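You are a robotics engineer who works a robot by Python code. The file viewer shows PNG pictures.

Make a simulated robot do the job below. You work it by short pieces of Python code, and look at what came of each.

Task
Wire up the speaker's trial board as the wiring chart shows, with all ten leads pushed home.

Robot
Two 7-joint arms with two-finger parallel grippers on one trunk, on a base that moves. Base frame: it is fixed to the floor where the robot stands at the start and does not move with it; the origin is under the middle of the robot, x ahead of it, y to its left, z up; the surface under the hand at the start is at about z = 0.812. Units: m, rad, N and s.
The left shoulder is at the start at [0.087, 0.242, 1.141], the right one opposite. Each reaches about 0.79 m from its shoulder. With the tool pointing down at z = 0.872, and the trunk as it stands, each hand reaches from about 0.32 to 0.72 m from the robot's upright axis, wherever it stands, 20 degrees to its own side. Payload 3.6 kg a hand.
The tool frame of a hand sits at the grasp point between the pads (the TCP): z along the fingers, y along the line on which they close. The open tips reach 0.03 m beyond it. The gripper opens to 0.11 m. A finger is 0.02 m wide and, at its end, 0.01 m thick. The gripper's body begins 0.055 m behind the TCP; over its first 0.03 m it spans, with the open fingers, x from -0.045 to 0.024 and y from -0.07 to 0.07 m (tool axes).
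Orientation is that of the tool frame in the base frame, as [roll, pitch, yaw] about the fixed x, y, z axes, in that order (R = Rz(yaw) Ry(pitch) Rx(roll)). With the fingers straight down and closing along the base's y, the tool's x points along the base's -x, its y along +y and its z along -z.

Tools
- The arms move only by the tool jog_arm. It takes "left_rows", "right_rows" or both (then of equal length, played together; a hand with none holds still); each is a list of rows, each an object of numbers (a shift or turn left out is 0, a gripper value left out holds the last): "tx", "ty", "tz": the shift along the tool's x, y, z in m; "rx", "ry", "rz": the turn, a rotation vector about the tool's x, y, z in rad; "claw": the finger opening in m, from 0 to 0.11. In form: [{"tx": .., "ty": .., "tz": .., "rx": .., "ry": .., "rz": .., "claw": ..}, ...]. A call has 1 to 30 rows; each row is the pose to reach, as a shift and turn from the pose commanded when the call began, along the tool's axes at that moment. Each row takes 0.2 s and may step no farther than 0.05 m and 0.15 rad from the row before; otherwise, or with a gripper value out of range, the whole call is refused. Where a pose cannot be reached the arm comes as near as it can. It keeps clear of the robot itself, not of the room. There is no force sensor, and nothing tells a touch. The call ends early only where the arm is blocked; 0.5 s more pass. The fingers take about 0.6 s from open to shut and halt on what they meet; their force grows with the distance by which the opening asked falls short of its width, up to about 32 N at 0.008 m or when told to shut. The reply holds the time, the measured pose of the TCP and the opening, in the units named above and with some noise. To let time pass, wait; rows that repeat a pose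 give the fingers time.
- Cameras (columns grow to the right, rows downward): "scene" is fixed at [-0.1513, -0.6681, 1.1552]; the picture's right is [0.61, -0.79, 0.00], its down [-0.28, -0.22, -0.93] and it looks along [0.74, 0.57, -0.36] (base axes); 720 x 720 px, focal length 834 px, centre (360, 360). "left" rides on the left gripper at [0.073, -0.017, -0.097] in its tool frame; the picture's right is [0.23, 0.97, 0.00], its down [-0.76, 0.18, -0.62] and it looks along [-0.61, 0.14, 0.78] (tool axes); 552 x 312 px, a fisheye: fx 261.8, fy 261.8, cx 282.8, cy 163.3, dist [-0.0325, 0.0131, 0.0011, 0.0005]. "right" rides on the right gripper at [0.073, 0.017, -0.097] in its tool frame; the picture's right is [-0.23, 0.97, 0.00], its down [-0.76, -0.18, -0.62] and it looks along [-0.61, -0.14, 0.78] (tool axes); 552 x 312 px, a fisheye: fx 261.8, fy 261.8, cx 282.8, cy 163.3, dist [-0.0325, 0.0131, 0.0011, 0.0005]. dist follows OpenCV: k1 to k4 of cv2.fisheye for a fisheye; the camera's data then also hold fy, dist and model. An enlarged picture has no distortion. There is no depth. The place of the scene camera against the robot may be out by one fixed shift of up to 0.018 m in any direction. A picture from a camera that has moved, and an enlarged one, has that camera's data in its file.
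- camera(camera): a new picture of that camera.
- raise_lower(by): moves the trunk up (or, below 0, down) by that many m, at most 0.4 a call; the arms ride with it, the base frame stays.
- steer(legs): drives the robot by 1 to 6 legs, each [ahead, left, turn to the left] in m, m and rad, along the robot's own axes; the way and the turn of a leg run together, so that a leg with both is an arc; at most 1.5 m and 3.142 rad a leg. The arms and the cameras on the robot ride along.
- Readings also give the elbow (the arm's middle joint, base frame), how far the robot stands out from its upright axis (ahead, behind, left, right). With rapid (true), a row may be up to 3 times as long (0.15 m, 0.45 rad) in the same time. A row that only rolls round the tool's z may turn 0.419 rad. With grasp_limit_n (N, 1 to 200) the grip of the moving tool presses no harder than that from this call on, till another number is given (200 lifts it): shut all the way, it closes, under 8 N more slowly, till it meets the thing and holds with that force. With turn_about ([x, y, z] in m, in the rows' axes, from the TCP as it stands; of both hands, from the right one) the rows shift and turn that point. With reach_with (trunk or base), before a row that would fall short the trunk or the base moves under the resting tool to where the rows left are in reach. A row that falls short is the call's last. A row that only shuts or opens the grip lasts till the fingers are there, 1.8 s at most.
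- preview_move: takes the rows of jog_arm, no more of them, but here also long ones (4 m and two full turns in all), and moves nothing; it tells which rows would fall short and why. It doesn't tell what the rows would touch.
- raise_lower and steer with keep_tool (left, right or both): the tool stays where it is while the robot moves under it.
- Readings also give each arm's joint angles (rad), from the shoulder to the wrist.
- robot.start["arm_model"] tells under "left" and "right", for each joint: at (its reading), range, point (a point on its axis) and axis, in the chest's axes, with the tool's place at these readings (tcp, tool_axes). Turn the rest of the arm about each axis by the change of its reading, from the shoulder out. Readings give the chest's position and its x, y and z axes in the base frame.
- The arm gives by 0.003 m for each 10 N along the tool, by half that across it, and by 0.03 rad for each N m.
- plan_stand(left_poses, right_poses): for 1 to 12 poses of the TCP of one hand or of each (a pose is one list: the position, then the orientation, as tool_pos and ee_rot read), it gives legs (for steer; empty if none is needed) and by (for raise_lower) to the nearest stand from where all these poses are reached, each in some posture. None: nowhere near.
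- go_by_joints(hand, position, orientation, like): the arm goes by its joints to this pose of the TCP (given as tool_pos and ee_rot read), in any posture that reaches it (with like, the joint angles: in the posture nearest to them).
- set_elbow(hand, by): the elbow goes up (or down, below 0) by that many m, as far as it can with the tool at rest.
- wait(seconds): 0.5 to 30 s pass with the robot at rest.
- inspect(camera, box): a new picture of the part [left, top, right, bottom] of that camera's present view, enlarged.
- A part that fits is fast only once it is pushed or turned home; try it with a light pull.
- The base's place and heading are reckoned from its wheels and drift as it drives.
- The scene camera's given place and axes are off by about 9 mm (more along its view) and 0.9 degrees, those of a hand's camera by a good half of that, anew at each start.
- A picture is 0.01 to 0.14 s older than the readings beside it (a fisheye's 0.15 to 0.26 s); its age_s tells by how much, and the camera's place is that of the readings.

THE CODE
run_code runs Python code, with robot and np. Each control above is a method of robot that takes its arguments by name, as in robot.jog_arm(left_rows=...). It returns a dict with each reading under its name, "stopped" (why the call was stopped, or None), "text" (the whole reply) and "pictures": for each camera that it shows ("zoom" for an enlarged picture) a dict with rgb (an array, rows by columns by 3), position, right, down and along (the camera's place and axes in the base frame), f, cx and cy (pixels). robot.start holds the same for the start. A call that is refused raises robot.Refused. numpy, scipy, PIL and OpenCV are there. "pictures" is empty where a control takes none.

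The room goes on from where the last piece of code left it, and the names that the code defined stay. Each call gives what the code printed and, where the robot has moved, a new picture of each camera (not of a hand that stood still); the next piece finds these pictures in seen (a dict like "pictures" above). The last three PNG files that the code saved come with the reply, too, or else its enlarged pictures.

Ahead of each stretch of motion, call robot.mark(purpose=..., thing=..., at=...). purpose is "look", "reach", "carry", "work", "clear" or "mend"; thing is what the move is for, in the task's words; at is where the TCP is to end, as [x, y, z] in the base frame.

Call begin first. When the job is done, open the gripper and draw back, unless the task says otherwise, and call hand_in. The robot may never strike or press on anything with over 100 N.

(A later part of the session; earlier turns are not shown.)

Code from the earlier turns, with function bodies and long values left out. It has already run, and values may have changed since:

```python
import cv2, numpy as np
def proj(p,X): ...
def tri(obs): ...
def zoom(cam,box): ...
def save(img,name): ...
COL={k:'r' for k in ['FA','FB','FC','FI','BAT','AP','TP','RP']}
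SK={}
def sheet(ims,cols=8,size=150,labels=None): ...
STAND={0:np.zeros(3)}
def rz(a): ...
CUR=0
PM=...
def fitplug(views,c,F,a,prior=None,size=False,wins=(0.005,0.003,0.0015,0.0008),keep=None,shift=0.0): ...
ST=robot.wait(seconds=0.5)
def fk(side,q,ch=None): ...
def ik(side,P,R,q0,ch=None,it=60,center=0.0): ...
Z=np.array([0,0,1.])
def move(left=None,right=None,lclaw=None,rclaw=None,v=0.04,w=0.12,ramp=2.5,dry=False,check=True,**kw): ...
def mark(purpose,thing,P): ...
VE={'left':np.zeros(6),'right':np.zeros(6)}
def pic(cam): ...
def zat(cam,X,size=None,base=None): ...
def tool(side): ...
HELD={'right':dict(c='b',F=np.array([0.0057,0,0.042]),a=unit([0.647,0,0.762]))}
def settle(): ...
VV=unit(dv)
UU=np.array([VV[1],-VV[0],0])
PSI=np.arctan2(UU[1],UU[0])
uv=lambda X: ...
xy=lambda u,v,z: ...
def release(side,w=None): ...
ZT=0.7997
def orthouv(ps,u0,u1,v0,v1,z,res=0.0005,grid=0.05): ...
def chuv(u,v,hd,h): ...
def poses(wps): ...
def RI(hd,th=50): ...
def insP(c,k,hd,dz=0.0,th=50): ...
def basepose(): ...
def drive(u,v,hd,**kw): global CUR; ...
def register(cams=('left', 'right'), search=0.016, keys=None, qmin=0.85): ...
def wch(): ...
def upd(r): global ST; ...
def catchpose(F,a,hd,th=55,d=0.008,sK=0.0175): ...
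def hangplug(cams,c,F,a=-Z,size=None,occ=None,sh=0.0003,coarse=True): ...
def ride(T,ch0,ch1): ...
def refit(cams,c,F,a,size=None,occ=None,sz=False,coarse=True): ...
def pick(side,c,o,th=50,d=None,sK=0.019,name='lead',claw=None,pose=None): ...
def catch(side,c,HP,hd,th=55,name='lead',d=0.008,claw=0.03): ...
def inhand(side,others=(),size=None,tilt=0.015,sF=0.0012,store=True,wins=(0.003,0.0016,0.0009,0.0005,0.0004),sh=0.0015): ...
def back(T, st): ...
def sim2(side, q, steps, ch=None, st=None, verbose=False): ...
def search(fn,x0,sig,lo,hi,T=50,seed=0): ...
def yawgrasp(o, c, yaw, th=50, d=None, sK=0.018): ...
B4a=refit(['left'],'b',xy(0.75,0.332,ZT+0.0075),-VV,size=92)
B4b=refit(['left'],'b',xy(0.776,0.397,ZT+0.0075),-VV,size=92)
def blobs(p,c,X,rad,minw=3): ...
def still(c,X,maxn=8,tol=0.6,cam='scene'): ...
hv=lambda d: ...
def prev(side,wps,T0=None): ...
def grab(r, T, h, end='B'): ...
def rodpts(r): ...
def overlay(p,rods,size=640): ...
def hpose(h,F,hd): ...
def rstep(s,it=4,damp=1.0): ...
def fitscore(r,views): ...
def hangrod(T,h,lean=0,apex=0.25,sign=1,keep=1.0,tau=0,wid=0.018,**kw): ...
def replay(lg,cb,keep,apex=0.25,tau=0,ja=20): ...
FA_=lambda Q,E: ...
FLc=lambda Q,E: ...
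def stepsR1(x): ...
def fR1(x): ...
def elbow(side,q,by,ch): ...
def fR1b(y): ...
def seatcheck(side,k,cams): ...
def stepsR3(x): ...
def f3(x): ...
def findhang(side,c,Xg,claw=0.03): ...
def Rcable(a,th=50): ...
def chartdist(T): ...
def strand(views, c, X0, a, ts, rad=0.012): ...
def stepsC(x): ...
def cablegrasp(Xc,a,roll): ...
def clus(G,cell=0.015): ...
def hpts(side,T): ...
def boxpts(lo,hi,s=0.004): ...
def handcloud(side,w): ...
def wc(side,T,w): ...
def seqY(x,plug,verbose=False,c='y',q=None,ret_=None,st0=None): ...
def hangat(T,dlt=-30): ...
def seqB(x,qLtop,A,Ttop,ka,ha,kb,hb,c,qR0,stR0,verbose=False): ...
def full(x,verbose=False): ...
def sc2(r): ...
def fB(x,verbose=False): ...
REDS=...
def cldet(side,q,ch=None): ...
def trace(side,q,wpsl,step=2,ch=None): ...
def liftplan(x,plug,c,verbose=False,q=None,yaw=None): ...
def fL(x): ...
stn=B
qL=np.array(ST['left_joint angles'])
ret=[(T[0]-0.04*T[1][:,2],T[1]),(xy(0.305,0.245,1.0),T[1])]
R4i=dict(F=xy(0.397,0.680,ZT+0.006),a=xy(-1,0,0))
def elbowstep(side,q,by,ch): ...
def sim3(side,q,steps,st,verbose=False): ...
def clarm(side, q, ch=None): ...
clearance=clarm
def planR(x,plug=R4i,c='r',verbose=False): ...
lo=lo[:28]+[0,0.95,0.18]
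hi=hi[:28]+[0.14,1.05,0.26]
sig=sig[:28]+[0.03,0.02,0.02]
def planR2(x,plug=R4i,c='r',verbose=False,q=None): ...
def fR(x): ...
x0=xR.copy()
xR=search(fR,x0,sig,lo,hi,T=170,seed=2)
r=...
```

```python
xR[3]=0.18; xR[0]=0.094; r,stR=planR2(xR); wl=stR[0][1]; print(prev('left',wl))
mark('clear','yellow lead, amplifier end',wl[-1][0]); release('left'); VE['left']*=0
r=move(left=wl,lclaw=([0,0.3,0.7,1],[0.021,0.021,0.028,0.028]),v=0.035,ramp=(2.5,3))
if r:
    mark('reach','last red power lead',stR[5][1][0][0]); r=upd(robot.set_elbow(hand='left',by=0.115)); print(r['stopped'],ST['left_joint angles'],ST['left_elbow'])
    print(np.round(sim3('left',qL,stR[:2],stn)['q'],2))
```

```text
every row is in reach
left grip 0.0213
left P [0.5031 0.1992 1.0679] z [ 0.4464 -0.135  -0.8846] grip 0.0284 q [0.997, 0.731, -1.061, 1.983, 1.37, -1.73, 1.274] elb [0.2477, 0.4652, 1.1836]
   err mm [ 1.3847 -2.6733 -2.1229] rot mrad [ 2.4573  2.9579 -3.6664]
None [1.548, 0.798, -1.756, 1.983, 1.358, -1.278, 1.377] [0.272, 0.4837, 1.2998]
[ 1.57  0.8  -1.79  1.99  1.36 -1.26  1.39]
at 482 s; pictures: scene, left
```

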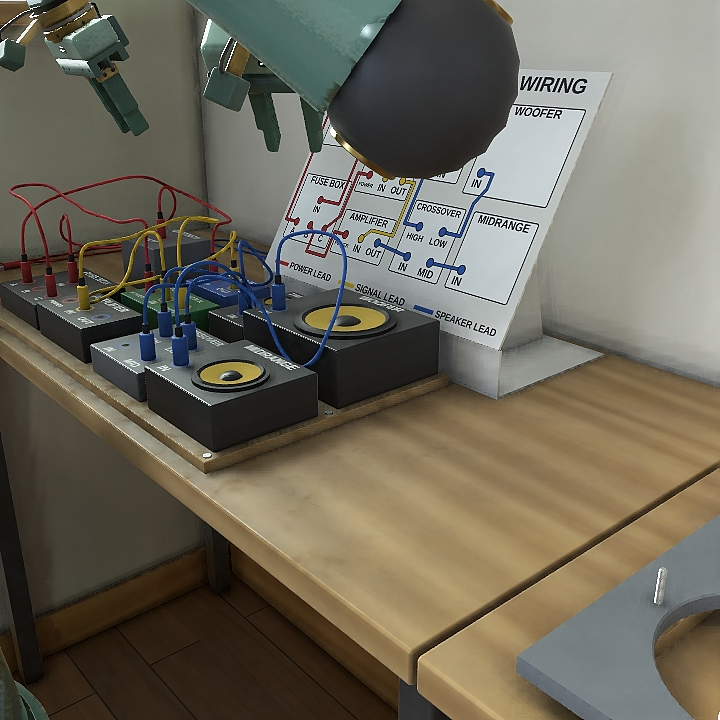

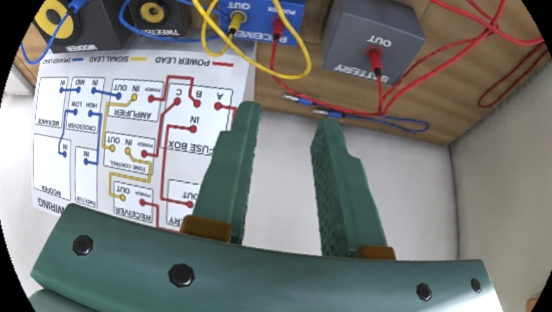

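```python
settle(); o=register(['left','right'],search=0.008,qmin=0.8); print([x['k'] for x in o])
oR=refit(['left'],'r',R4i['F'],R4i['a'],size=92)
```

```text
too few rings
['AO']
Traceback (most recent call last):
  File "code262", line 2, in <module>
    oR=refit(['left'],'r',R4i['F'],R4i['a'],size=92)
  File "code90", line 10, in refit
    o=fit2(vw,c,o['F'],o['a'],prior=pr,shift=0.001*(len(vw)>1),occ=occ,size=sz,wins=(0.0009,0.0005,0.0004))
ValueError: need at least one array to concatenate
at 483 s; pictures: scene, rings.png
```

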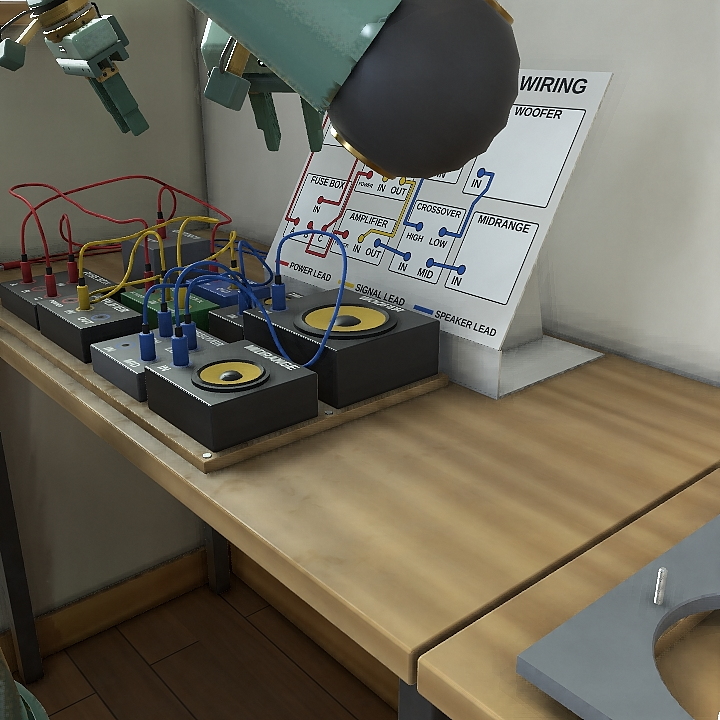

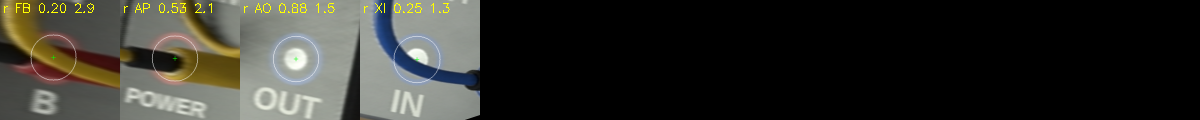

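```python
print(uv(B4a['F']),uv(B4b['F']),uv(B4a['a']))
try:
    b1=refit(['left'],'b',B4a['F'],B4a['a'],size=92); 
    b2=refit(['left'],'b',B4b['F'],B4b['a'],size=92)
except Exception as e: print(e)
pl0=pic('left'); pr0=pic('right')
```

```text
[0.7477 0.3312 0.8072] [0.7733 0.3964 0.8072] [ 0.0465 -0.9989 -0.0097]
b [0.748  0.3313 0.8072] [ 0.021 -1.    -0.001] ['65/0.32/-0.10'] 
b [0.7739 0.3964 0.8072] [-0.003 -1.     0.006] ['109/0.12/-0.11']
at 483 s; pictures: fit.png
```

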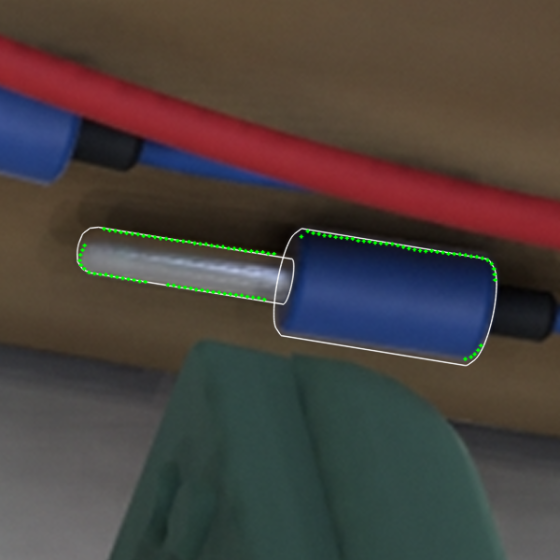

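```python
A2=tuple(xR[:4]); r=drive(*A2[:3]); print(r['stopped']); settle(); stn=A2
print(uv(tool('left')[0]),uv(tool('right')[0]),ST['left_joint angles'],wch()[0]-chuv(*A2)[0])
try:
    b1n=refit(['left'],'b',B4a['F'],B4a['a'],size=92); b2n=refit(['left'],'b',B4b['F'],B4b['a'],size=92); print(uv(b1n['F']-B4a['F'])*1000,uv(b2n['F']-B4b['F'])*1000)
except Exception as e: print(e)
```

```text
leg [0.083  0.1165] -0.5192400832327189 now [0.0969 0.1371 0.    ] -17.21290899004478
None
[0.6154 0.1515 1.0686] [ 0.4442 -0.1409  1.0791] [1.546, 0.798, -1.754, 1.983, 1.36, -1.279, 1.375] [ 0.0046  0.0059 -0.0018]
b [0.7499 0.3245 0.8072] [-0.118 -0.993  0.   ] ['162/0.06/-0.16'] 
b [0.7782 0.3864 0.8072] [ 0.004 -1.     0.031] ['224/0.10/-0.37'] 
[ 2.1292 -6.6906  0.0179] [ 4.9822 -9.9534 -0.0005]
at 485 s; pictures: scene, right, left, fit.png
```

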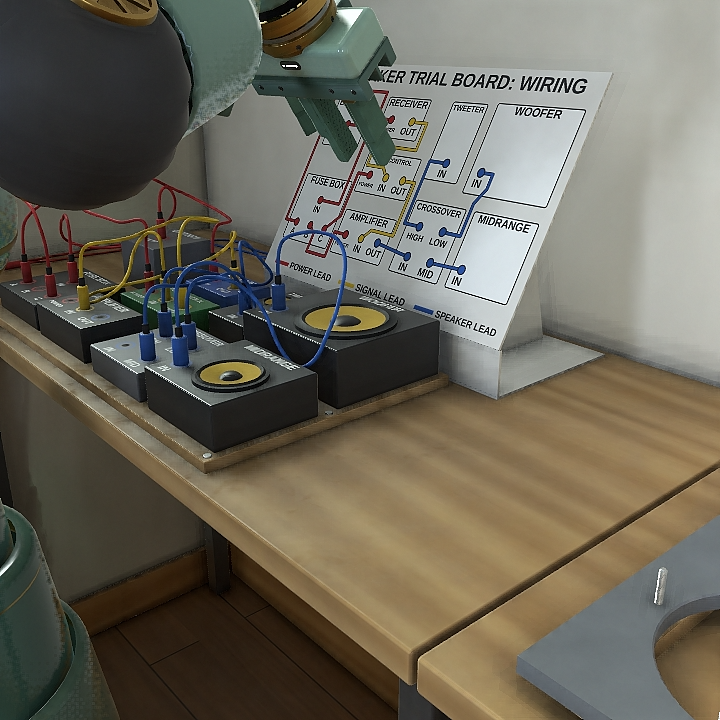

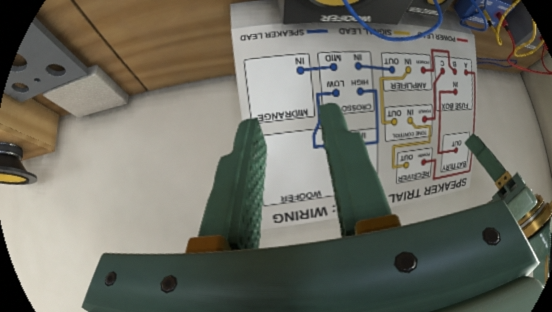

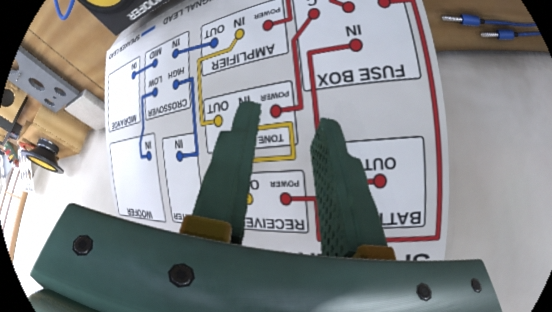

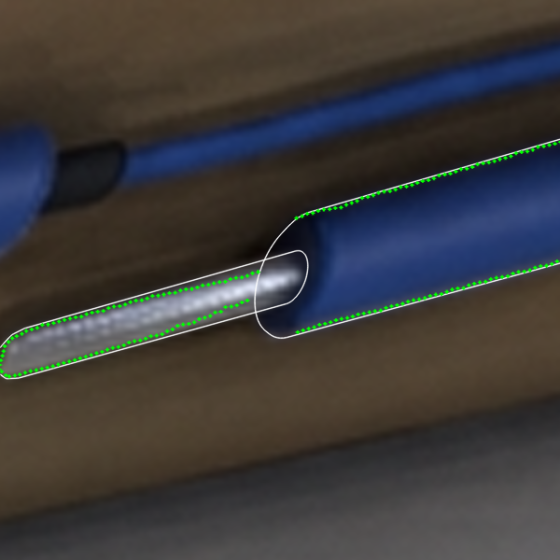

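```python
def fixrot(dth,dxy=(0,0)):
    s=STAND[CUR]; Pb=np.r_[ST['robot x, y, heading'][:2],0]; t=rz(dth)@(np.r_[s[:2],0]-Pb)+Pb; STAND[CUR]=np.r_[t[:2]+dxy,s[2]+dth]
fixrot(-0.0125)
b1n=refit(['left'],'b',B4a['F'],B4a['a'],size=130); b2n=refit(['left'],'b',B4b['F'],B4b['a'],size=130); print(uv(b1n['F']-B4a['F'])*1000,uv(b2n['F']-B4b['F'])*1000)
P,psi=basepose(); print(uv(P),np.rad2deg(psi-PSI)); stn=(uv(P)[0],uv(P)[1],np.rad2deg(psi-PSI),0.18)
r=sim3('left',ST['left_joint angles'],stR[4:],stn,verbose=True); trace('left',ST['left_joint angles'],[s[1] for s in stR[4:6]],step=2); print(prev('left',stR[4][1]+stR[5][1]))
```

```text
b [0.7474 0.3299 0.8072] [-0.12  -0.992  0.028] ['199/0.13/-0.30'] 
b [0.7751 0.3948 0.8072] [ 0.022 -1.     0.022] ['224/0.13/-0.35'] 
[-0.3505 -1.2601  0.0107] [ 1.8288 -1.5124  0.0006]
[0.0968 0.1369 0.    ] -16.43773218728344
  go     err 0.0000 mg 0.38 cl 0.038 q2 1.36 [ 1.01  1.1  -2.09  0.91  2.35 -1.7   0.26] tcp [0.43  0.674 0.863] elb [0.4  0.58 1.22]
  go     err 0.0001 mg 0.44 cl 0.038 q2 1.10 [ 0.87  0.96 -2.07  0.66  2.42 -1.66  0.15] tcp [0.43  0.674 0.828] elb [0.41 0.55 1.18]
  go     err 0.0000 mg 0.40 cl 0.038 q2 1.08 [ 1.4   1.08 -2.03  1.1   2.39 -1.86  0.59] tcp [0.571 0.56  0.95 ] elb [0.44 0.57 1.27]
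  trunk  err 0.0001 mg 0.46 cl 0.078 q2 1.08 [ 1.38  1.06 -2.03  1.06  2.4  -1.86  0.57] tcp [0.571 0.56  0.99 ] elb [0.44 0.56 1.31]
  go     err 0.0000 mg 0.37 cl 0.050 q2 1.43 [ 2.18  1.01 -1.47  1.87  2.3  -1.63  0.87] tcp [0.6  0.22 1.46] elb [0.43 0.55 1.47]
[0.615 0.157 1.07 ] 0.153 sill 0 [0.49 0.49 1.3 ] mg 0.53
[0.612 0.2   1.066] 0.129 sill 0 [0.48 0.52 1.3 ] mg 0.51
[0.609 0.258 1.062] 0.104 sill 0 [0.45 0.55 1.31] mg 0.50
[0.605 0.316 1.057] 0.085 sill 0 [0.43 0.58 1.31] mg 0.53
[0.601 0.374 1.053] 0.073 sill 0 [0.41 0.6  1.31] mg 0.58
[0.597 0.432 1.048] 0.065 sill 0 [0.39 0.61 1.31] mg 0.67
[0.591 0.489 1.039] 0.06 sill 0 [0.38 0.62 1.31] mg 0.68
[0.582 0.534 1.022] 0.06 sill 0 [0.39 0.61 1.31] mg 0.64
[0.571 0.56  1.002] 0.062 sill 0 [0.41 0.6  1.3 ] mg 0.58
[0.56  0.575 0.98 ] 0.067 sill 0 [0.43 0.58 1.29] mg 0.50
[0.539 0.595 0.951] 0.072 sill 0 [0.44 0.56 1.26] mg 0.39
[0.501 0.624 0.917] 0.063 sill 0 [0.43 0.56 1.24] mg 0.40
[0.461 0.653 0.886] 0.043 left wall 15 [0.51 0.71 0.94] mg 0.47
[0.43  0.674 0.863] 0.022 left wall 15 [0.48 0.73 0.91] mg 0.47
--
[0.43  0.674 0.863] 0.022 left wall 15 [0.48 0.73 0.91] mg 0.47
[0.43  0.674 0.837] 0.022 left wall 15 [0.48 0.73 0.89] mg 0.46
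--
every row is in reach
at 485 s; pictures: scene, fit.png
```

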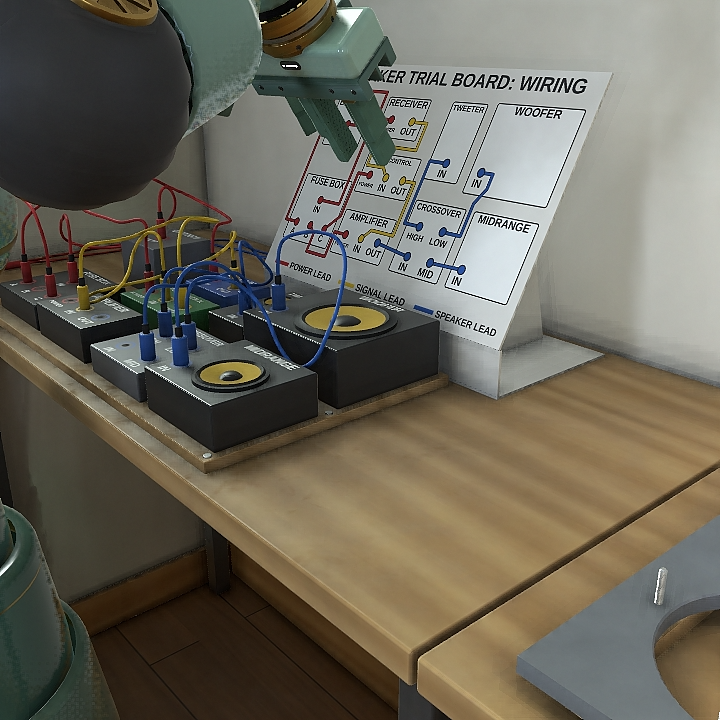

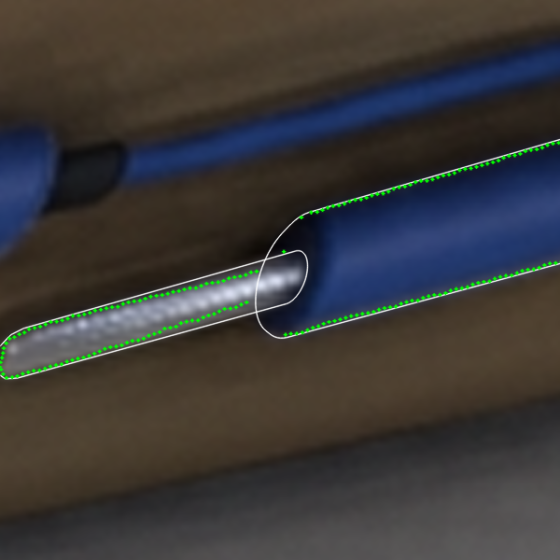

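```python
wl=list(stR[4][1]); wl[-1]=(wl[-1][0]+xy(0,-0.005,0),wl[-1][1]); mark('reach','last red power lead',wl[-1][0])
r=move(left=wl,lclaw=0.028,v=0.035,ramp=(2.5,6)); settle()
print(cldet('left',np.array(ST['left_joint angles'])))
o=refit(['left'],'r',R4i['F'],R4i['a'],size=130,sz=True)
```

```text
left P [0.5609 0.567  0.8633] z [-0.6694  0.371  -0.6436] grip 0.0284 q [1.018, 1.115, -2.068, 0.942, 2.334, -1.717, 0.298] elb [0.5105, 0.4951, 1.2162]
   err mm [ 2.8898 -0.3826 -0.1637] rot mrad [ 0.1921 -1.3203 -3.1749]
(np.float64(0.028), 'left wall', 15, array([0.48, 0.72, 0.91]))
r [0.4013 0.6791 0.8057] [-1.     0.003 -0.001] ['112/0.02/0.00'] {'r': np.float64(0.005926817207741715), 'L': np.float64(0.027723110521740663), 'pr': np.float64(0.0026958677402943347), 'pl': np.float64(0.009093191394515037)}
at 491 s; pictures: scene, left, fit.png
```

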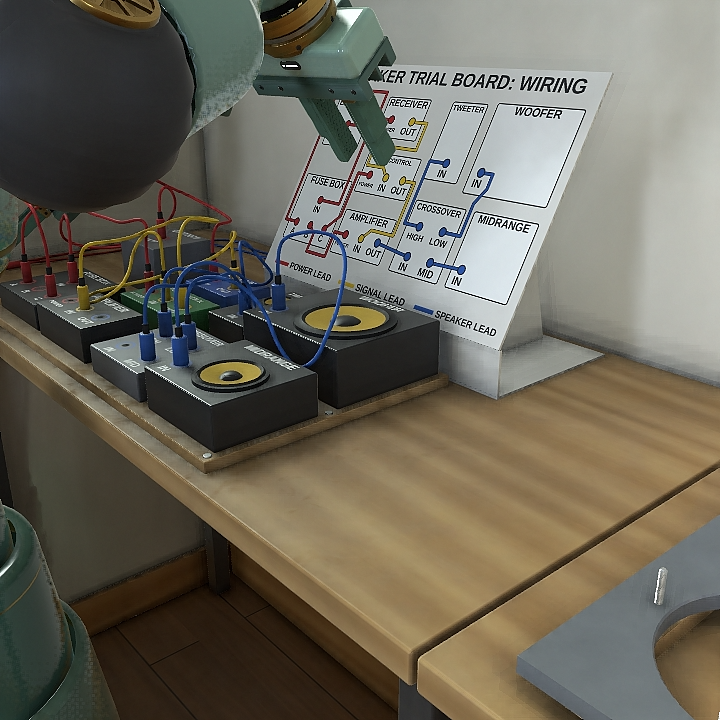

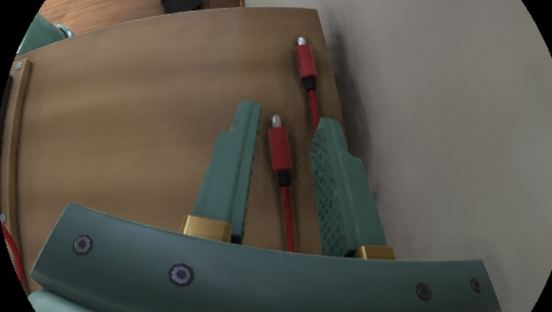

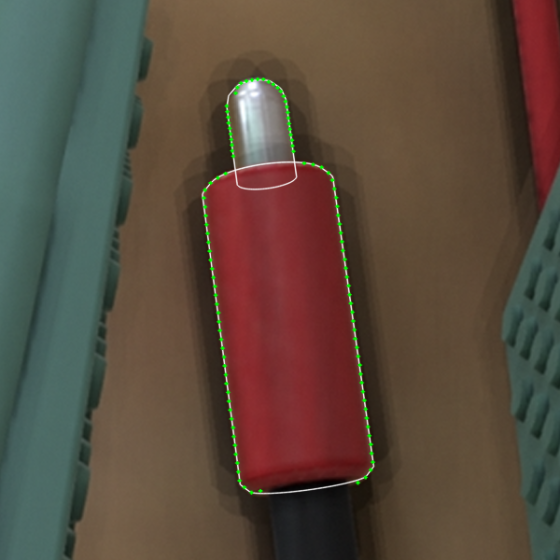

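```python
pl=pic('left'); im=orthouv([pl],0.32,0.48,0.63,0.75,ZT+0.003,res=0.00025,grid=0.01); save(im if not isinstance(im,list) else im[0],'v.png')
pose,og=yawgrasp(o,'r',-16); print(uv(pose[0]))
for sg in(-1,1):
    for y in (0.012,0.022): print(np.round(uv(pose[0]+pose[1]@[-0.01,sg*y,0.03]),4))
```

```text
[0.4349 0.6736 0.8285]
[0.4156 0.6667 0.8015]
[0.4129 0.6571 0.8015]
[0.4223 0.6898 0.8015]
[0.4251 0.6994 0.8015]
at 491 s; pictures: v.png
```

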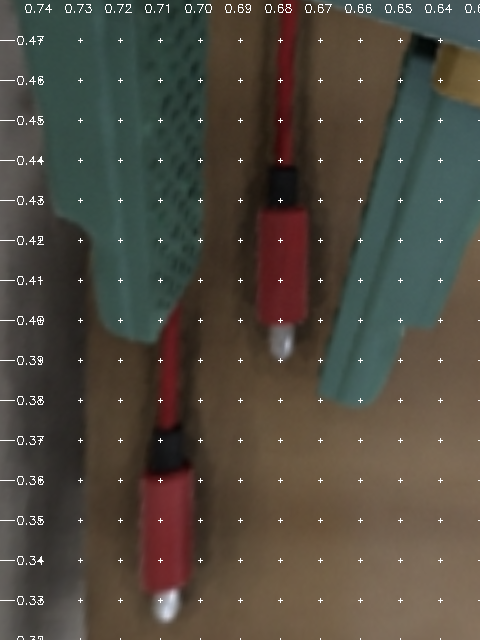

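```python
print(prev('left',[pose]))
oh=pick('left','r',og,name='last red power lead',claw=0.024,pose=pose); print(ST['left_joint angles'])
```

```text
every row is in reach
left grip 0.0106
in tool [ 0.004  -0.0007  0.0414] [ 0.6416 -0.0096  0.767 ] was [0.0046 0.     0.0409] [0.6428 0.     0.766 ] ['52/0.10/0.08'] []
[0.873, 0.969, -2.023, 0.665, 2.41, -1.693, 0.171]
at 493 s; pictures: scene, left, fit.png
```

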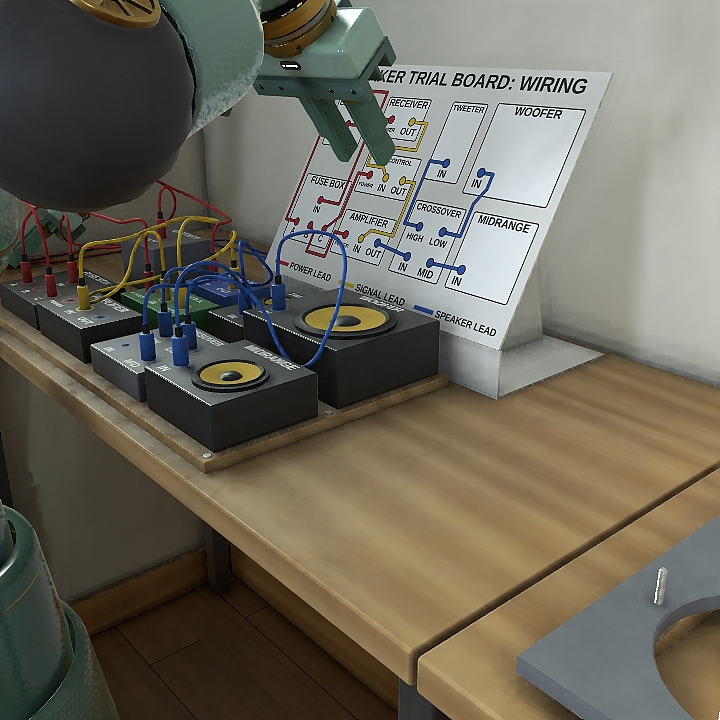

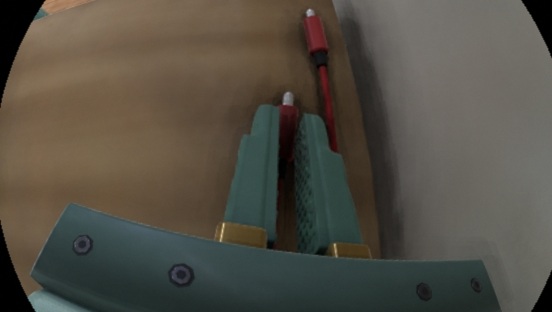

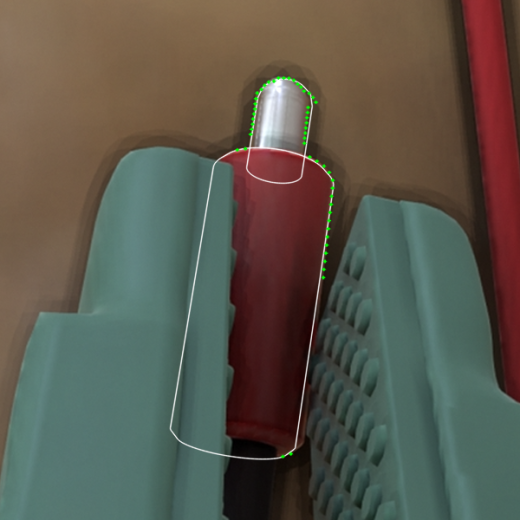

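```python
qL=np.array(ST['left_joint angles']); qR=np.array(ST['right_joint angles'])
def prevat(side,wps,st): return prev(side,[back(w,st) for w in wps])
for B2 in [(0.005,0.08,23,0.18),(0.0,0.08,15,0.18),(-0.02,0.08,15,0.18),(-0.02,0.10,10,0.18),(-0.03,0.06,18,0.18)]:
    for hb in (5,18):
        Ib=insP('r','AP',hb,th=55); wr=[(xy(0.45,0.22,1.05),RI(55,55)),(Ib[0]+[0,0,0.11],Ib[1]),(Ib[0]-[0,0,0.006],Ib[1])]
        r=sim2('right',qR,[('base',B2),('go',wr)],st=stn); print(B2,hb,'mg %.2f err %.4f'%(r['mg'],r['err']),np.round(r['q'],2),prevat('right',wr,B2)[:130])
```

```text
(0.005, 0.08, 23, 0.18) 5 mg 0.15 err 0.0000 [ 0.48 -0.09 -1.27  1.44  0.45 -2.02  2.22] every row is in reach
(0.005, 0.08, 23, 0.18) 18 mg 0.15 err 0.0000 [ 0.51  0.02 -1.33  1.55  0.44 -1.87  2.  ] every row is in reach
(0.0, 0.08, 15, 0.18) 5 mg 0.15 err 0.0000 [ 0.51 -0.19 -1.33  1.31  0.4  -1.9   2.1 ] every row is in reach
(0.0, 0.08, 15, 0.18) 18 mg 0.15 err 0.0000 [ 0.54 -0.08 -1.37  1.44  0.41 -1.77  1.88] every row is in reach
(-0.02, 0.08, 15, 0.18) 5 mg 0.15 err 0.0000 [ 0.54 -0.19 -1.3   1.28  0.4  -1.85  2.06] every row is in reach
(-0.02, 0.08, 15, 0.18) 18 mg 0.15 err 0.0000 [ 0.56 -0.08 -1.34  1.41  0.41 -1.72  1.83] every row is in reach
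(-0.02, 0.1, 10, 0.18) 5 mg 0.15 err 0.0000 [ 0.53 -0.19 -1.33  1.3   0.39 -1.82  2.  ] every row is in reach
(-0.02, 0.1, 10, 0.18) 18 mg 0.15 err 0.0000 [ 0.55 -0.08 -1.37  1.42  0.41 -1.69  1.77] every row is in reach
(-0.03, 0.06, 18, 0.18) 5 mg 0.15 err 0.0000 [ 0.57 -0.21 -1.27  1.21  0.4  -1.83  2.06] every row is in reach
(-0.03, 0.06, 18, 0.18) 18 mg 0.15 err 0.0000 [ 0.58 -0.1  -1.31  1.34  0.42 -1.7   1.84] every row is in reach
at 493 s; pictures: scene
```

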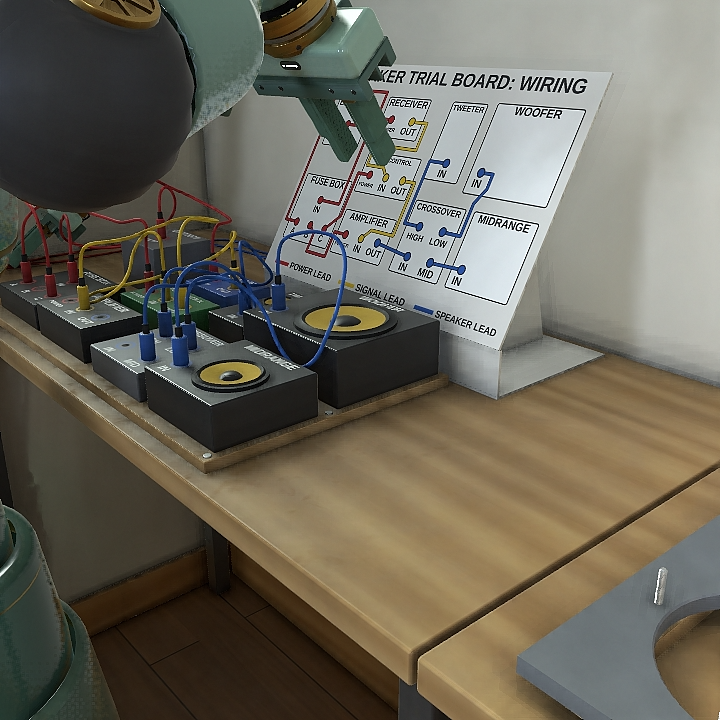

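```python
T=tool('left')
def planL(x,verbose=False):
    B2=(x[0],x[1],x[2],0.18)
    L=[(T[0]+xy(0.012,-0.005,0.04),T[1]),(T[0]+xy(x[3],x[4],0.10),T[1]),(xy(x[5],x[6],1.0),RI(x[7],x[8])),(xy(x[9],x[10],1.27),RI(x[11],x[12])),(xy(x[13],x[14],1.44),RI(x[15])),(xy(x[16],x[17],1.45),RI(x[18]))]
    Ia=insP('r','FB',5); hold=(xy(0.45,0.45,1.09),RI(-20))
    r=sim3('left',qL,[('go',L),('base',B2),('go',[hold]),('go',[(Ia[0]+xy(-0.015,0,0.12),Ia[1]),Ia])],stn,verbose); d=9
    for T_ in poses(L[2:]):
        if T_[0][2]<1.42: d=min(d,np.linalg.norm(REDS-uv(hangat(T_,-15))[:2],axis=1).min())
    r['d']=d; TB=ride(L[-1],wch(),chuv(*B2)); F=hangat(TB,-10); r['F']=uv(F); Pc,Rc,_,_=catchpose(F,-Z,56,55,0.007); Ib=insP('r','AP',10,th=55)
    rr=sim2('right',qR,[('base',B2),('go',[(Pc-0.08*hv(56),Rc),(Pc,Rc)]),('go',[(Ib[0]+[0,0,0.11],Ib[1]),Ib])],st=stn,verbose=verbose); r['r']=rr
    return r,L,B2
def fL(x):
    r,_,_=planL(x); rr=r['r']; F=r['F']
    return min(r['mg'],0.28)+8*min(r['cl']-0.038,0)-20*r['err']-0.5*max(r['q2']-1.45,0)+3*min(r['d']-0.075,0)-20*rr['err']+min(rr['q'][1]+0.12,0)-max(0,abs(F[0]-0.47)-0.05)-max(0,abs(F[1]-0.24)-0.05)
x0=[-0.015,0.08,14, 0.08,-0.04, 0.57,0.56,-14,120, 0.63,0.53,5,92, 0.60,0.50,0, 0.57,0.08,-58]
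lo=[-0.06,0.03,5, 0.02,-0.06, 0.45,0.55,-45,60, 0.5,0.48,-45,50, 0.45,0.42,-50, 0.5,-0.05,-75]; hi=[0.02,0.12,25, 0.11,0, 0.6,0.62,20,125, 0.65,0.62,20,100, 0.66,0.62,15, 0.61,0.26,-42]
sig=[.015,.015,3, .02,.015, .03,.02,8,10, .03,.02,8,10, .03,.02,8, .02,.03,5]
xL=search(fL,x0,sig,lo,hi,T=120); r,L,B2=planL(xL,True); print(r['d'],r['F'])
```

```text
runs 554 score 0.279 [-0.033, 0.066, 21.053, 0.105, -0.04, 0.6, 0.561, 7.965, 103.812, 0.65, 0.561, 14.329, 94.663, 0.641, 0.42, 13.12, 0.584, 0.074, -71.472]
  go     err 0.0000 mg 0.32 cl 0.039 q2 1.39 [ 1.98  0.55 -1.16  1.55  2.33 -1.77  0.73] tcp [0.584 0.074 1.45 ] elb [0.49 0.42 1.43]
  base   err 0.0000 mg 9.00 cl 0.155 q2 0.00 [ 1.98  0.55 -1.16  1.55  2.33 -1.77  0.73] tcp [0.394 0.309 1.454] elb [0.11 0.53 1.43]
  go     err 0.0000 mg 0.53 cl 0.049 q2 0.79 [ 1.18  0.77 -1.2   1.59  1.53 -1.08  0.33] tcp [0.45 0.45 1.09] elb [0.06 0.57 1.23]
  go     err 0.0000 mg 0.40 cl 0.038 q2 0.89 [ 0.66  0.74 -1.36  1.81  0.41 -1.06  1.42] tcp [0.328 0.377 0.881] elb [-0.01  0.54  1.12]
  base   err 0.0000 mg 9.00 cl 9.000 q2 0.00 [ 0.54  0.84 -0.72  2.37  1.13 -1.63  1.08] tcp [0.415 0.058 1.083] elb [ 0.29 -0.31  1.14]
  go     err 0.0000 mg 0.15 cl 9.000 q2 0.84 [ 0.85  0.22 -0.96  1.78  1.08 -1.77  1.04] tcp [0.423 0.256 1.065] elb [ 0.33 -0.1   1.12]
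  go     err 0.0000 mg 0.28 cl 9.000 q2 0.22 [ 0.58 -0.09 -1.27  1.36  0.46 -1.86  2.04] tcp [0.331 0.274 0.891] elb [ 0.23 -0.03  1.06]
0.08568914255737191 [0.4333 0.2713 1.0292]
at 493 s; pictures: none, as the robot has not moved
```

```python
L[4]=(L[4][0]+xy(0,0.01,0.02),L[4][1]); L[5]=(L[5][0]+xy(0,-0.01,0.005),L[5][1]); B2=(-0.028,0.068,20.0,0.18)
r=sim3('left',qL,[('go',L)],stn,True)
if r['cl']>0.03 and r['err']<0.002:
    mark('carry','last red power lead',L[-1][0]); r=move(left=L,v=0.035,ramp=(3,8))
```

```text
go     err 0.0000 mg 0.30 cl 0.039 q2 1.39 [ 1.98  0.51 -1.14  1.52  2.32 -1.79  0.75] tcp [0.584 0.064 1.455] elb [0.5  0.41 1.43]
left P [ 0.5841 -0.0582  1.4543] z [ 0.0798 -0.6382 -0.7657] grip 0.0106 q [1.972, 0.504, -1.131, 1.529, 2.309, -1.791, 0.759] elb [0.5656, 0.3046, 1.4328]
   err mm [-0.4467 -1.3349 -0.6779] rot mrad [-0.2904 -1.6037  4.733 ]
at 504 s; pictures: scene, left
```

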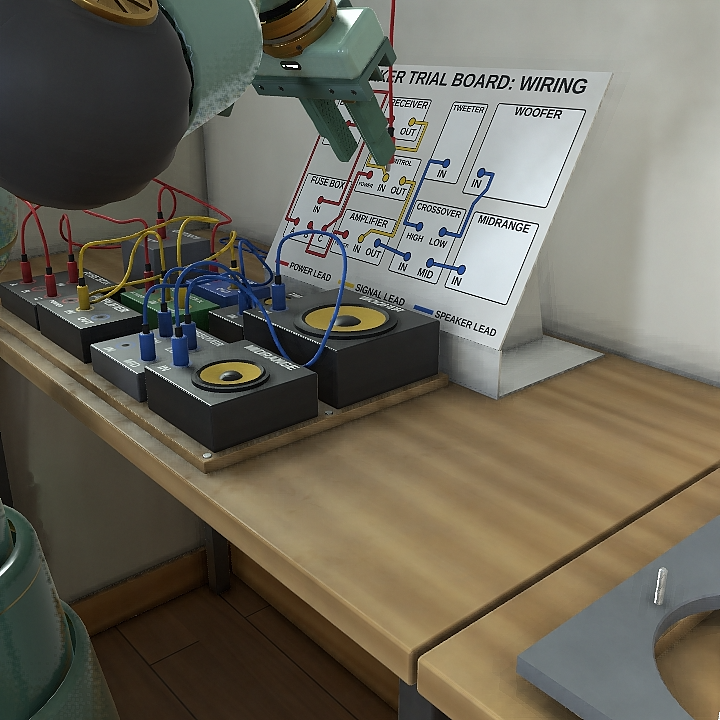

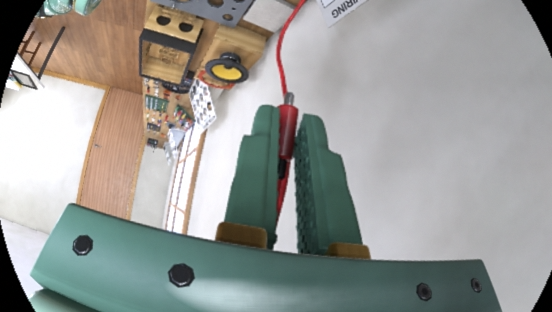

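```python
Tt=ride(tool('left'),wch(),chuv(*B2)); mark('carry','last red power lead',Tt[0])
r=drive(*B2[:3]); print(r['stopped']); stn=B2
T=tool('left'); print(uv(T[0]),uv(tool('right')[0]))
Xg=hangat(T,-5); c=still('r',Xg,maxn=6)
```

```text
leg [-0.129  -0.0661] 0.6358701297130653 now [-0.0312  0.0675  0.    ] 20.964734147080474
None
[0.4063 0.3036 1.4536] [0.4206 0.062  1.0785]
no blob
at 510 s; pictures: scene, right, left
```

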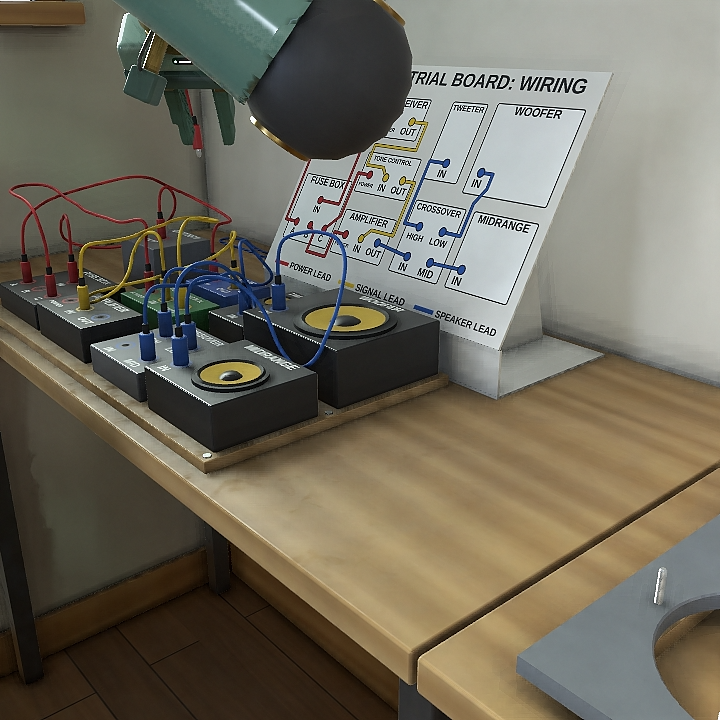

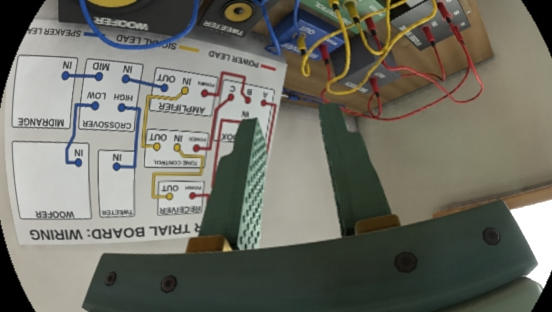

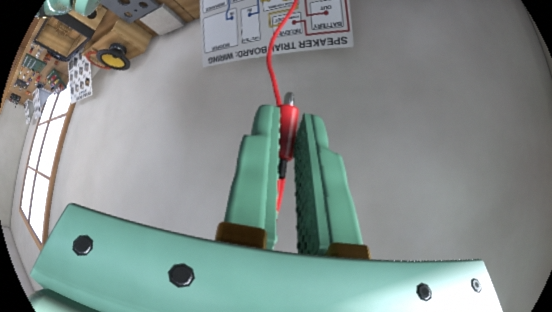

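```python
upd(robot.wait(seconds=2.0)); o=register(['right'],search=0.02,qmin=0.75); print([x['k'] for x in o])
T=tool('left'); Xg=hangat(T,-5); print(uv(Xg),proj(pic('scene'),Xg),proj(pic('right'),Xg))
save(sheet([zoom('scene',[110,70,230,190])['rgb'],zoom('right',[310,80,430,200])['rgb'],zoom('left',[230,0,350,120])['rgb']],3,500),'v.png')
```

```text
too few rings
[]
[0.4492 0.2693 1.0287] [135.7608 145.8231] [403.3046 131.5065]
at 516 s; pictures: scene, rings.png, v.png
```

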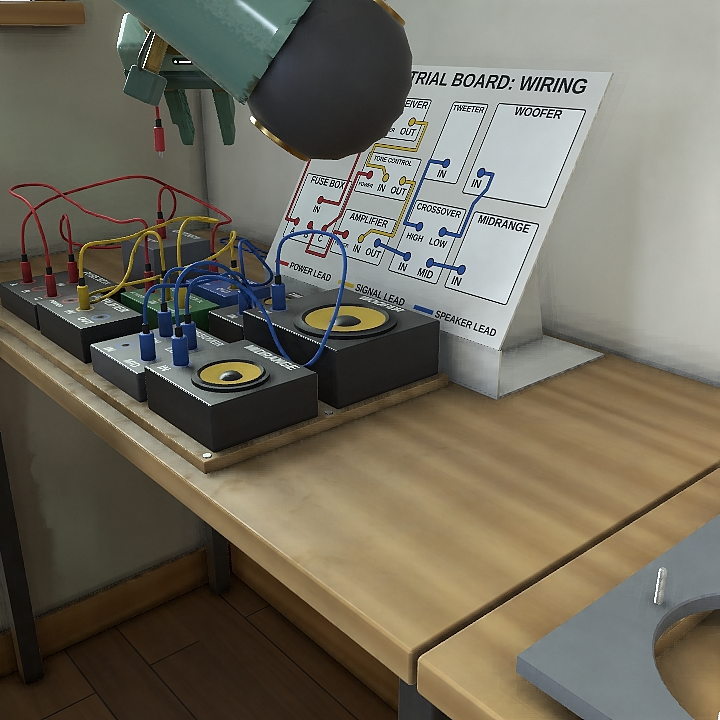

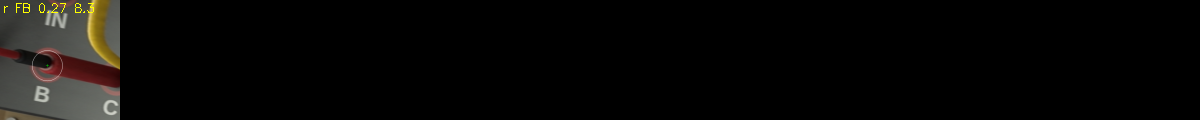

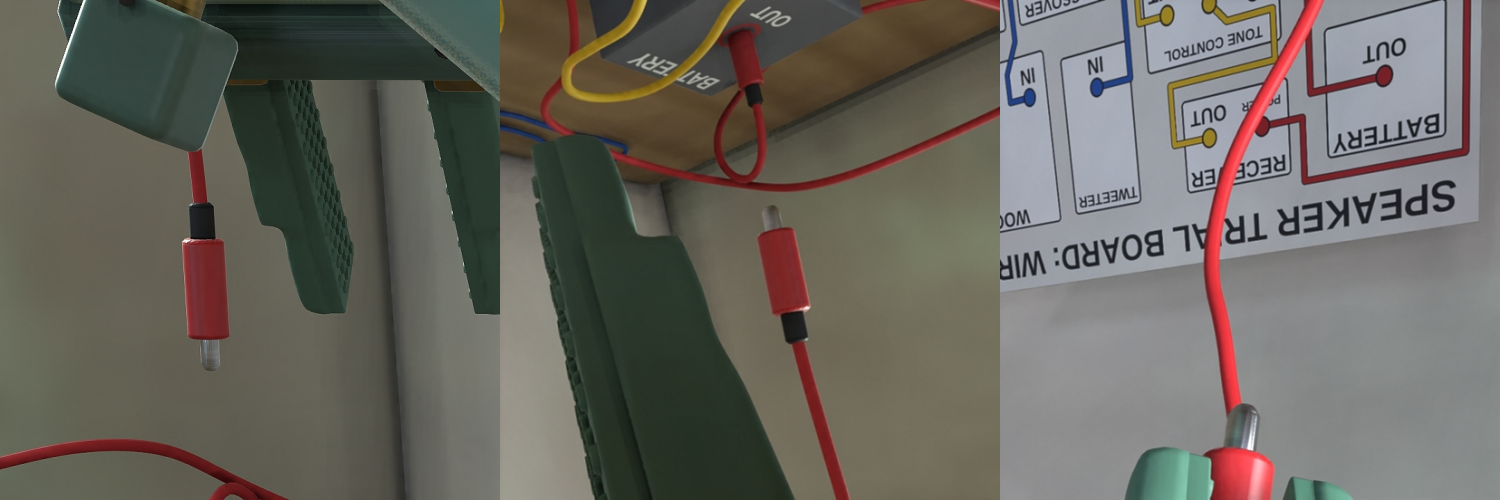

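```python
def plugreg(side,keys,apply=True,rounds=2):
    for rd in range(rounds):
        VE[side]*=0; base=pic(side); A_=[];B_=[];vis=[]
        for k in keys:
            z=zat(side,SK[k]+[0,0,0.014],92,base)
            if z is None: continue
            try:
                c=COL[k]; m=dict(PM[c]); o=fitplug([z],c,SK[k],-Z,prior=lambda F,a:np.r_[(F[2]-SK[k][2])/1e-4,a[:2]/0.003],wins=(0.012,0.008,0.005,0.003,0.002,0.001) if rd==0 else (0.003,0.002,0.001))
                print(k,np.round(uv(o['F']-SK[k])*1000,1),o['info']); A_.append(SK[k]); B_.append(o['F']); vis+=o['vis']
            except Exception as e: print(k,e)
        if not apply: break
    save(sheet(vis,len(vis),380),'fit.png'); return np.array(A_),np.array(B_)
fixrot(0.015)
A_,B_=plugreg('right',['BAT','RP','FI','FA','TP','TI'],apply=False)
```

```text
BAT [ 0.1  1.5 -0. ] ['80/0.17']
RP [-0.  1. -0.] ['78/0.17']
FI [ 0.6  1.3 -0. ] ['76/0.21']
FA [ 0.5  1.2 -0. ] ['70/0.31']
TP [-1.9 -5.5 -0. ] ['59/0.66']
TI [ 0.3  0.5 -0. ] ['72/0.15']
at 516 s; pictures: none, as the robot has not moved
```

```python
fixrot(0.002); c=still('r',xy(0.46,0.25,1.04),maxn=4)
ps,pr_=pic('scene'),pic('right'); b=[x for x in blobs(pr_,'r',xy(0.46,0.25,1.04),0.04)]; print([(np.round(x[1],1),x[2]) for x in b])
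X,res=tri([(ps,c),(pr_,(378,144.5))]); print(uv(X),res)
HP=hangplug(['scene','right'],'r',X-[0,0,0.014],size=92)
T=tool('left'); d_=uv(HP['F']-(T[0]+T[1]@HELD['left']['F'])); print('arch dir',np.rad2deg(np.arctan2(d_[1],d_[0])),d_)
```

```text
t 517.9 [[160.4, 139.7], [160.4, 140.0], [160.4, 140.1]]
[(array([387.5, 142.4]), np.float64(247.3863755689543))]
[0.4757 0.2453 1.0365] [0.0054 0.0054]
[0.4795 0.2663 1.0196] [-0.042 -0.029 -0.999] ['120/0.05/-0.10', '115/0.06/-0.12'] [ 0.4 -0.4 -0.4  0.   0.   0. ]
arch dir -17.5580066424811 [ 0.0504 -0.016  -0.3997]
at 518 s; pictures: scene, fit.png
```

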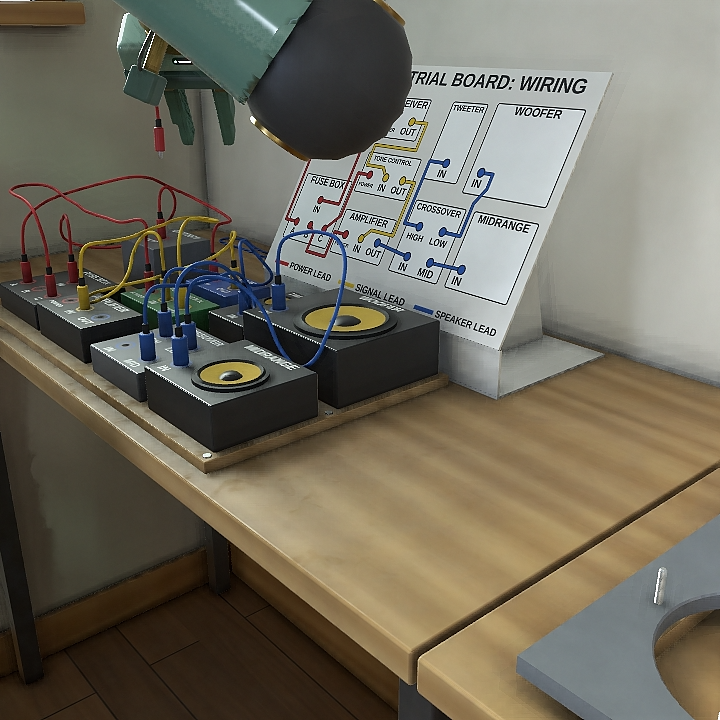

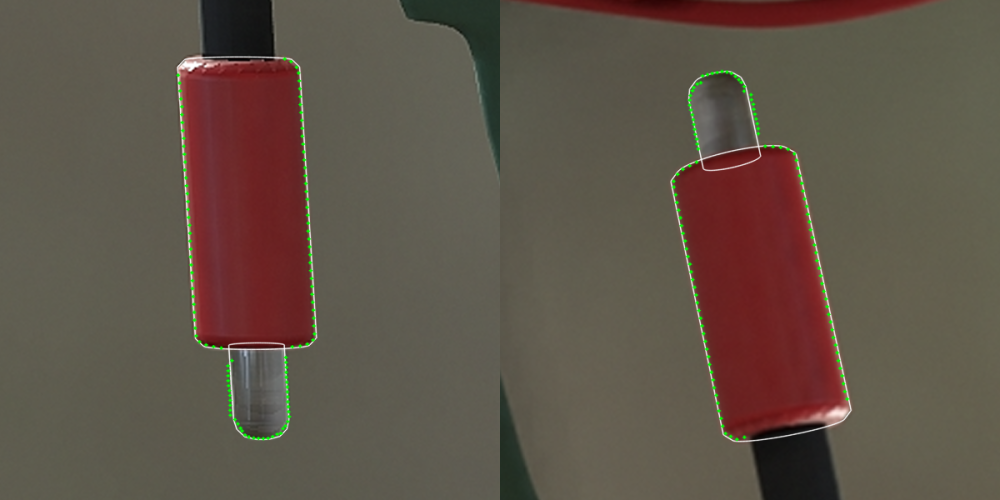

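```python
hdc=60; Pc,Rc,_,_=catchpose(HP['F'],HP['a'],hdc,55,0.007); wr=[(Pc-0.05*hv(hdc),Rc)]
Ib=insP('r','AP',8,th=55)
r=sim2('right',ST['right_joint angles'],[('go',wr),('go',[(Pc,Rc)]),('go',[(Ib[0]+[0,0,0.1],Ib[1]),Ib])],st=stn,verbose=True)
if r['err']<0.002:
    VE['right']*=0; mark('reach','hanging plug of the last red lead',wr[-1][0]); r=move(right=wr,rclaw=0.03,v=0.035,ramp=(2.5,4)); settle()
    HP=hangplug(['scene','right'],'r',HP['F'],HP['a'],size=100,occ=[(tool('right'),0.03)])
```

```text
go     err 0.0000 mg 0.15 cl 9.000 q2 0.84 [ 0.84  0.35 -0.92  1.82  1.23 -1.72  0.88] tcp [0.447 0.208 1.057] elb [ 0.34 -0.15  1.12]
  go     err 0.0000 mg 0.62 cl 9.000 q2 0.35 [ 0.91  0.22 -0.93  1.59  1.19 -1.66  0.79] tcp [0.472 0.252 1.057] elb [ 0.34 -0.1   1.13]
  go     err 0.0000 mg 0.26 cl 9.000 q2 0.22 [ 0.57 -0.12 -1.27  1.35  0.45 -1.88  2.06] tcp [0.331 0.275 0.891] elb [ 0.22 -0.03  1.06]
right P [0.4807 0.1127 1.0563] z [ 0.3467  0.4098 -0.8437] grip 0.0296 q [0.841, 0.36, -0.927, 1.827, 1.225, -1.723, 0.894] elb [0.3027, -0.2016, 1.1234]
   err mm [ 0.642   0.0731 -0.2031] rot mrad [-1.1731 -3.4244 -2.3395]
[0.479  0.265  1.0202] [-0.025  0.    -1.   ] ['119/0.05/-0.12', '110/0.03/-0.08'] [ 0.4 -0.4 -0.1  0.   0.   0. ]
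at 520 s; pictures: scene, right, fit.png
```

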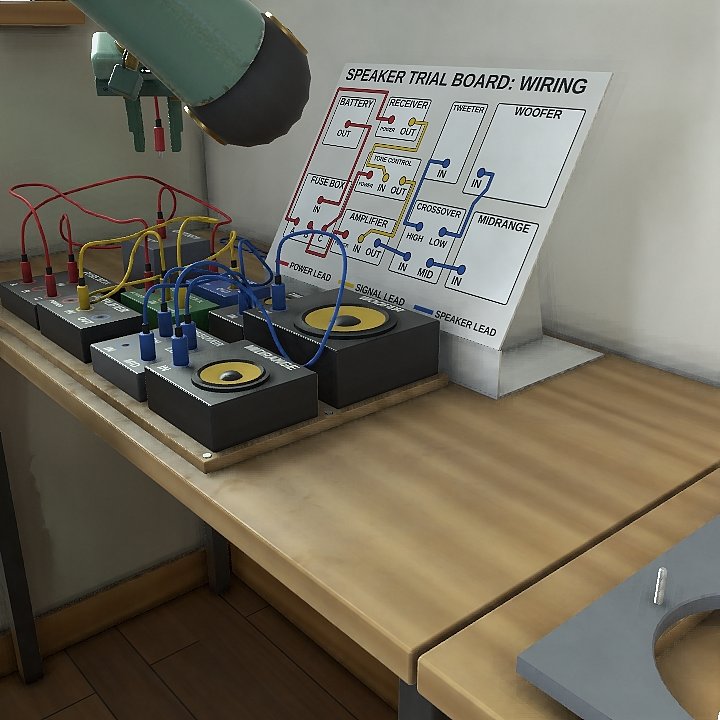

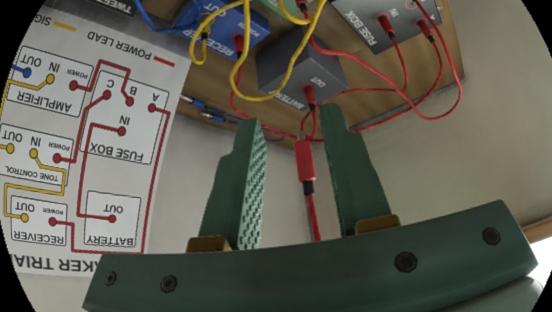

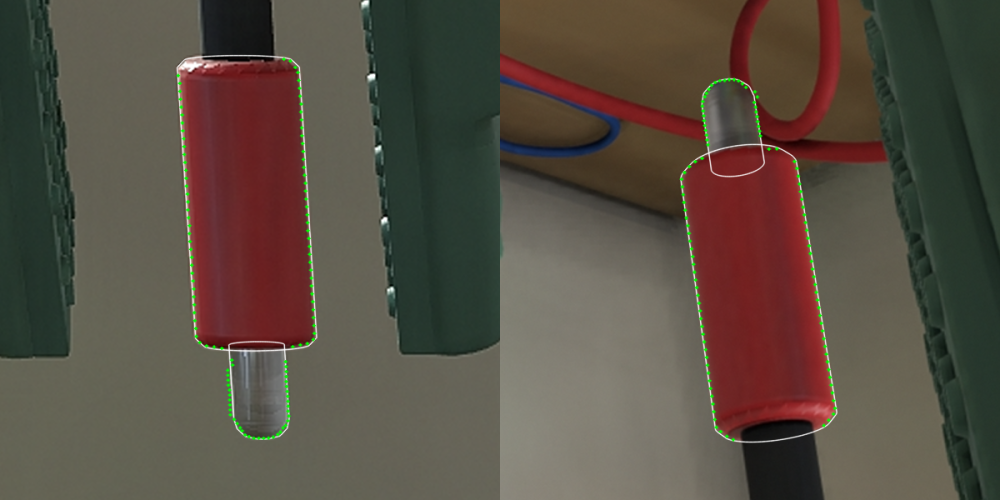

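```python
ok=catch('right','r',HP,hdc,name='red lead, amplifier end',d=0.007,claw=0.03); HELD['left']['name']='red lead, fuse B end'
settle(); o=inhand('right',['scene'],tilt=0.04,sF=0.003,sh=0.0005)
```

```text
right grip 0.0101
in tool [ 0.0049 -0.0001  0.0402] [ 0.5717 -0.0032  0.8204] was [0.0058 0.     0.04  ] [0.5736 0.     0.8192] ['40/0.04/-0.06', '55/0.08/0.07'] [ 0.4 -0.3 -0. ]
at 523 s; pictures: scene, right, fit.png
```

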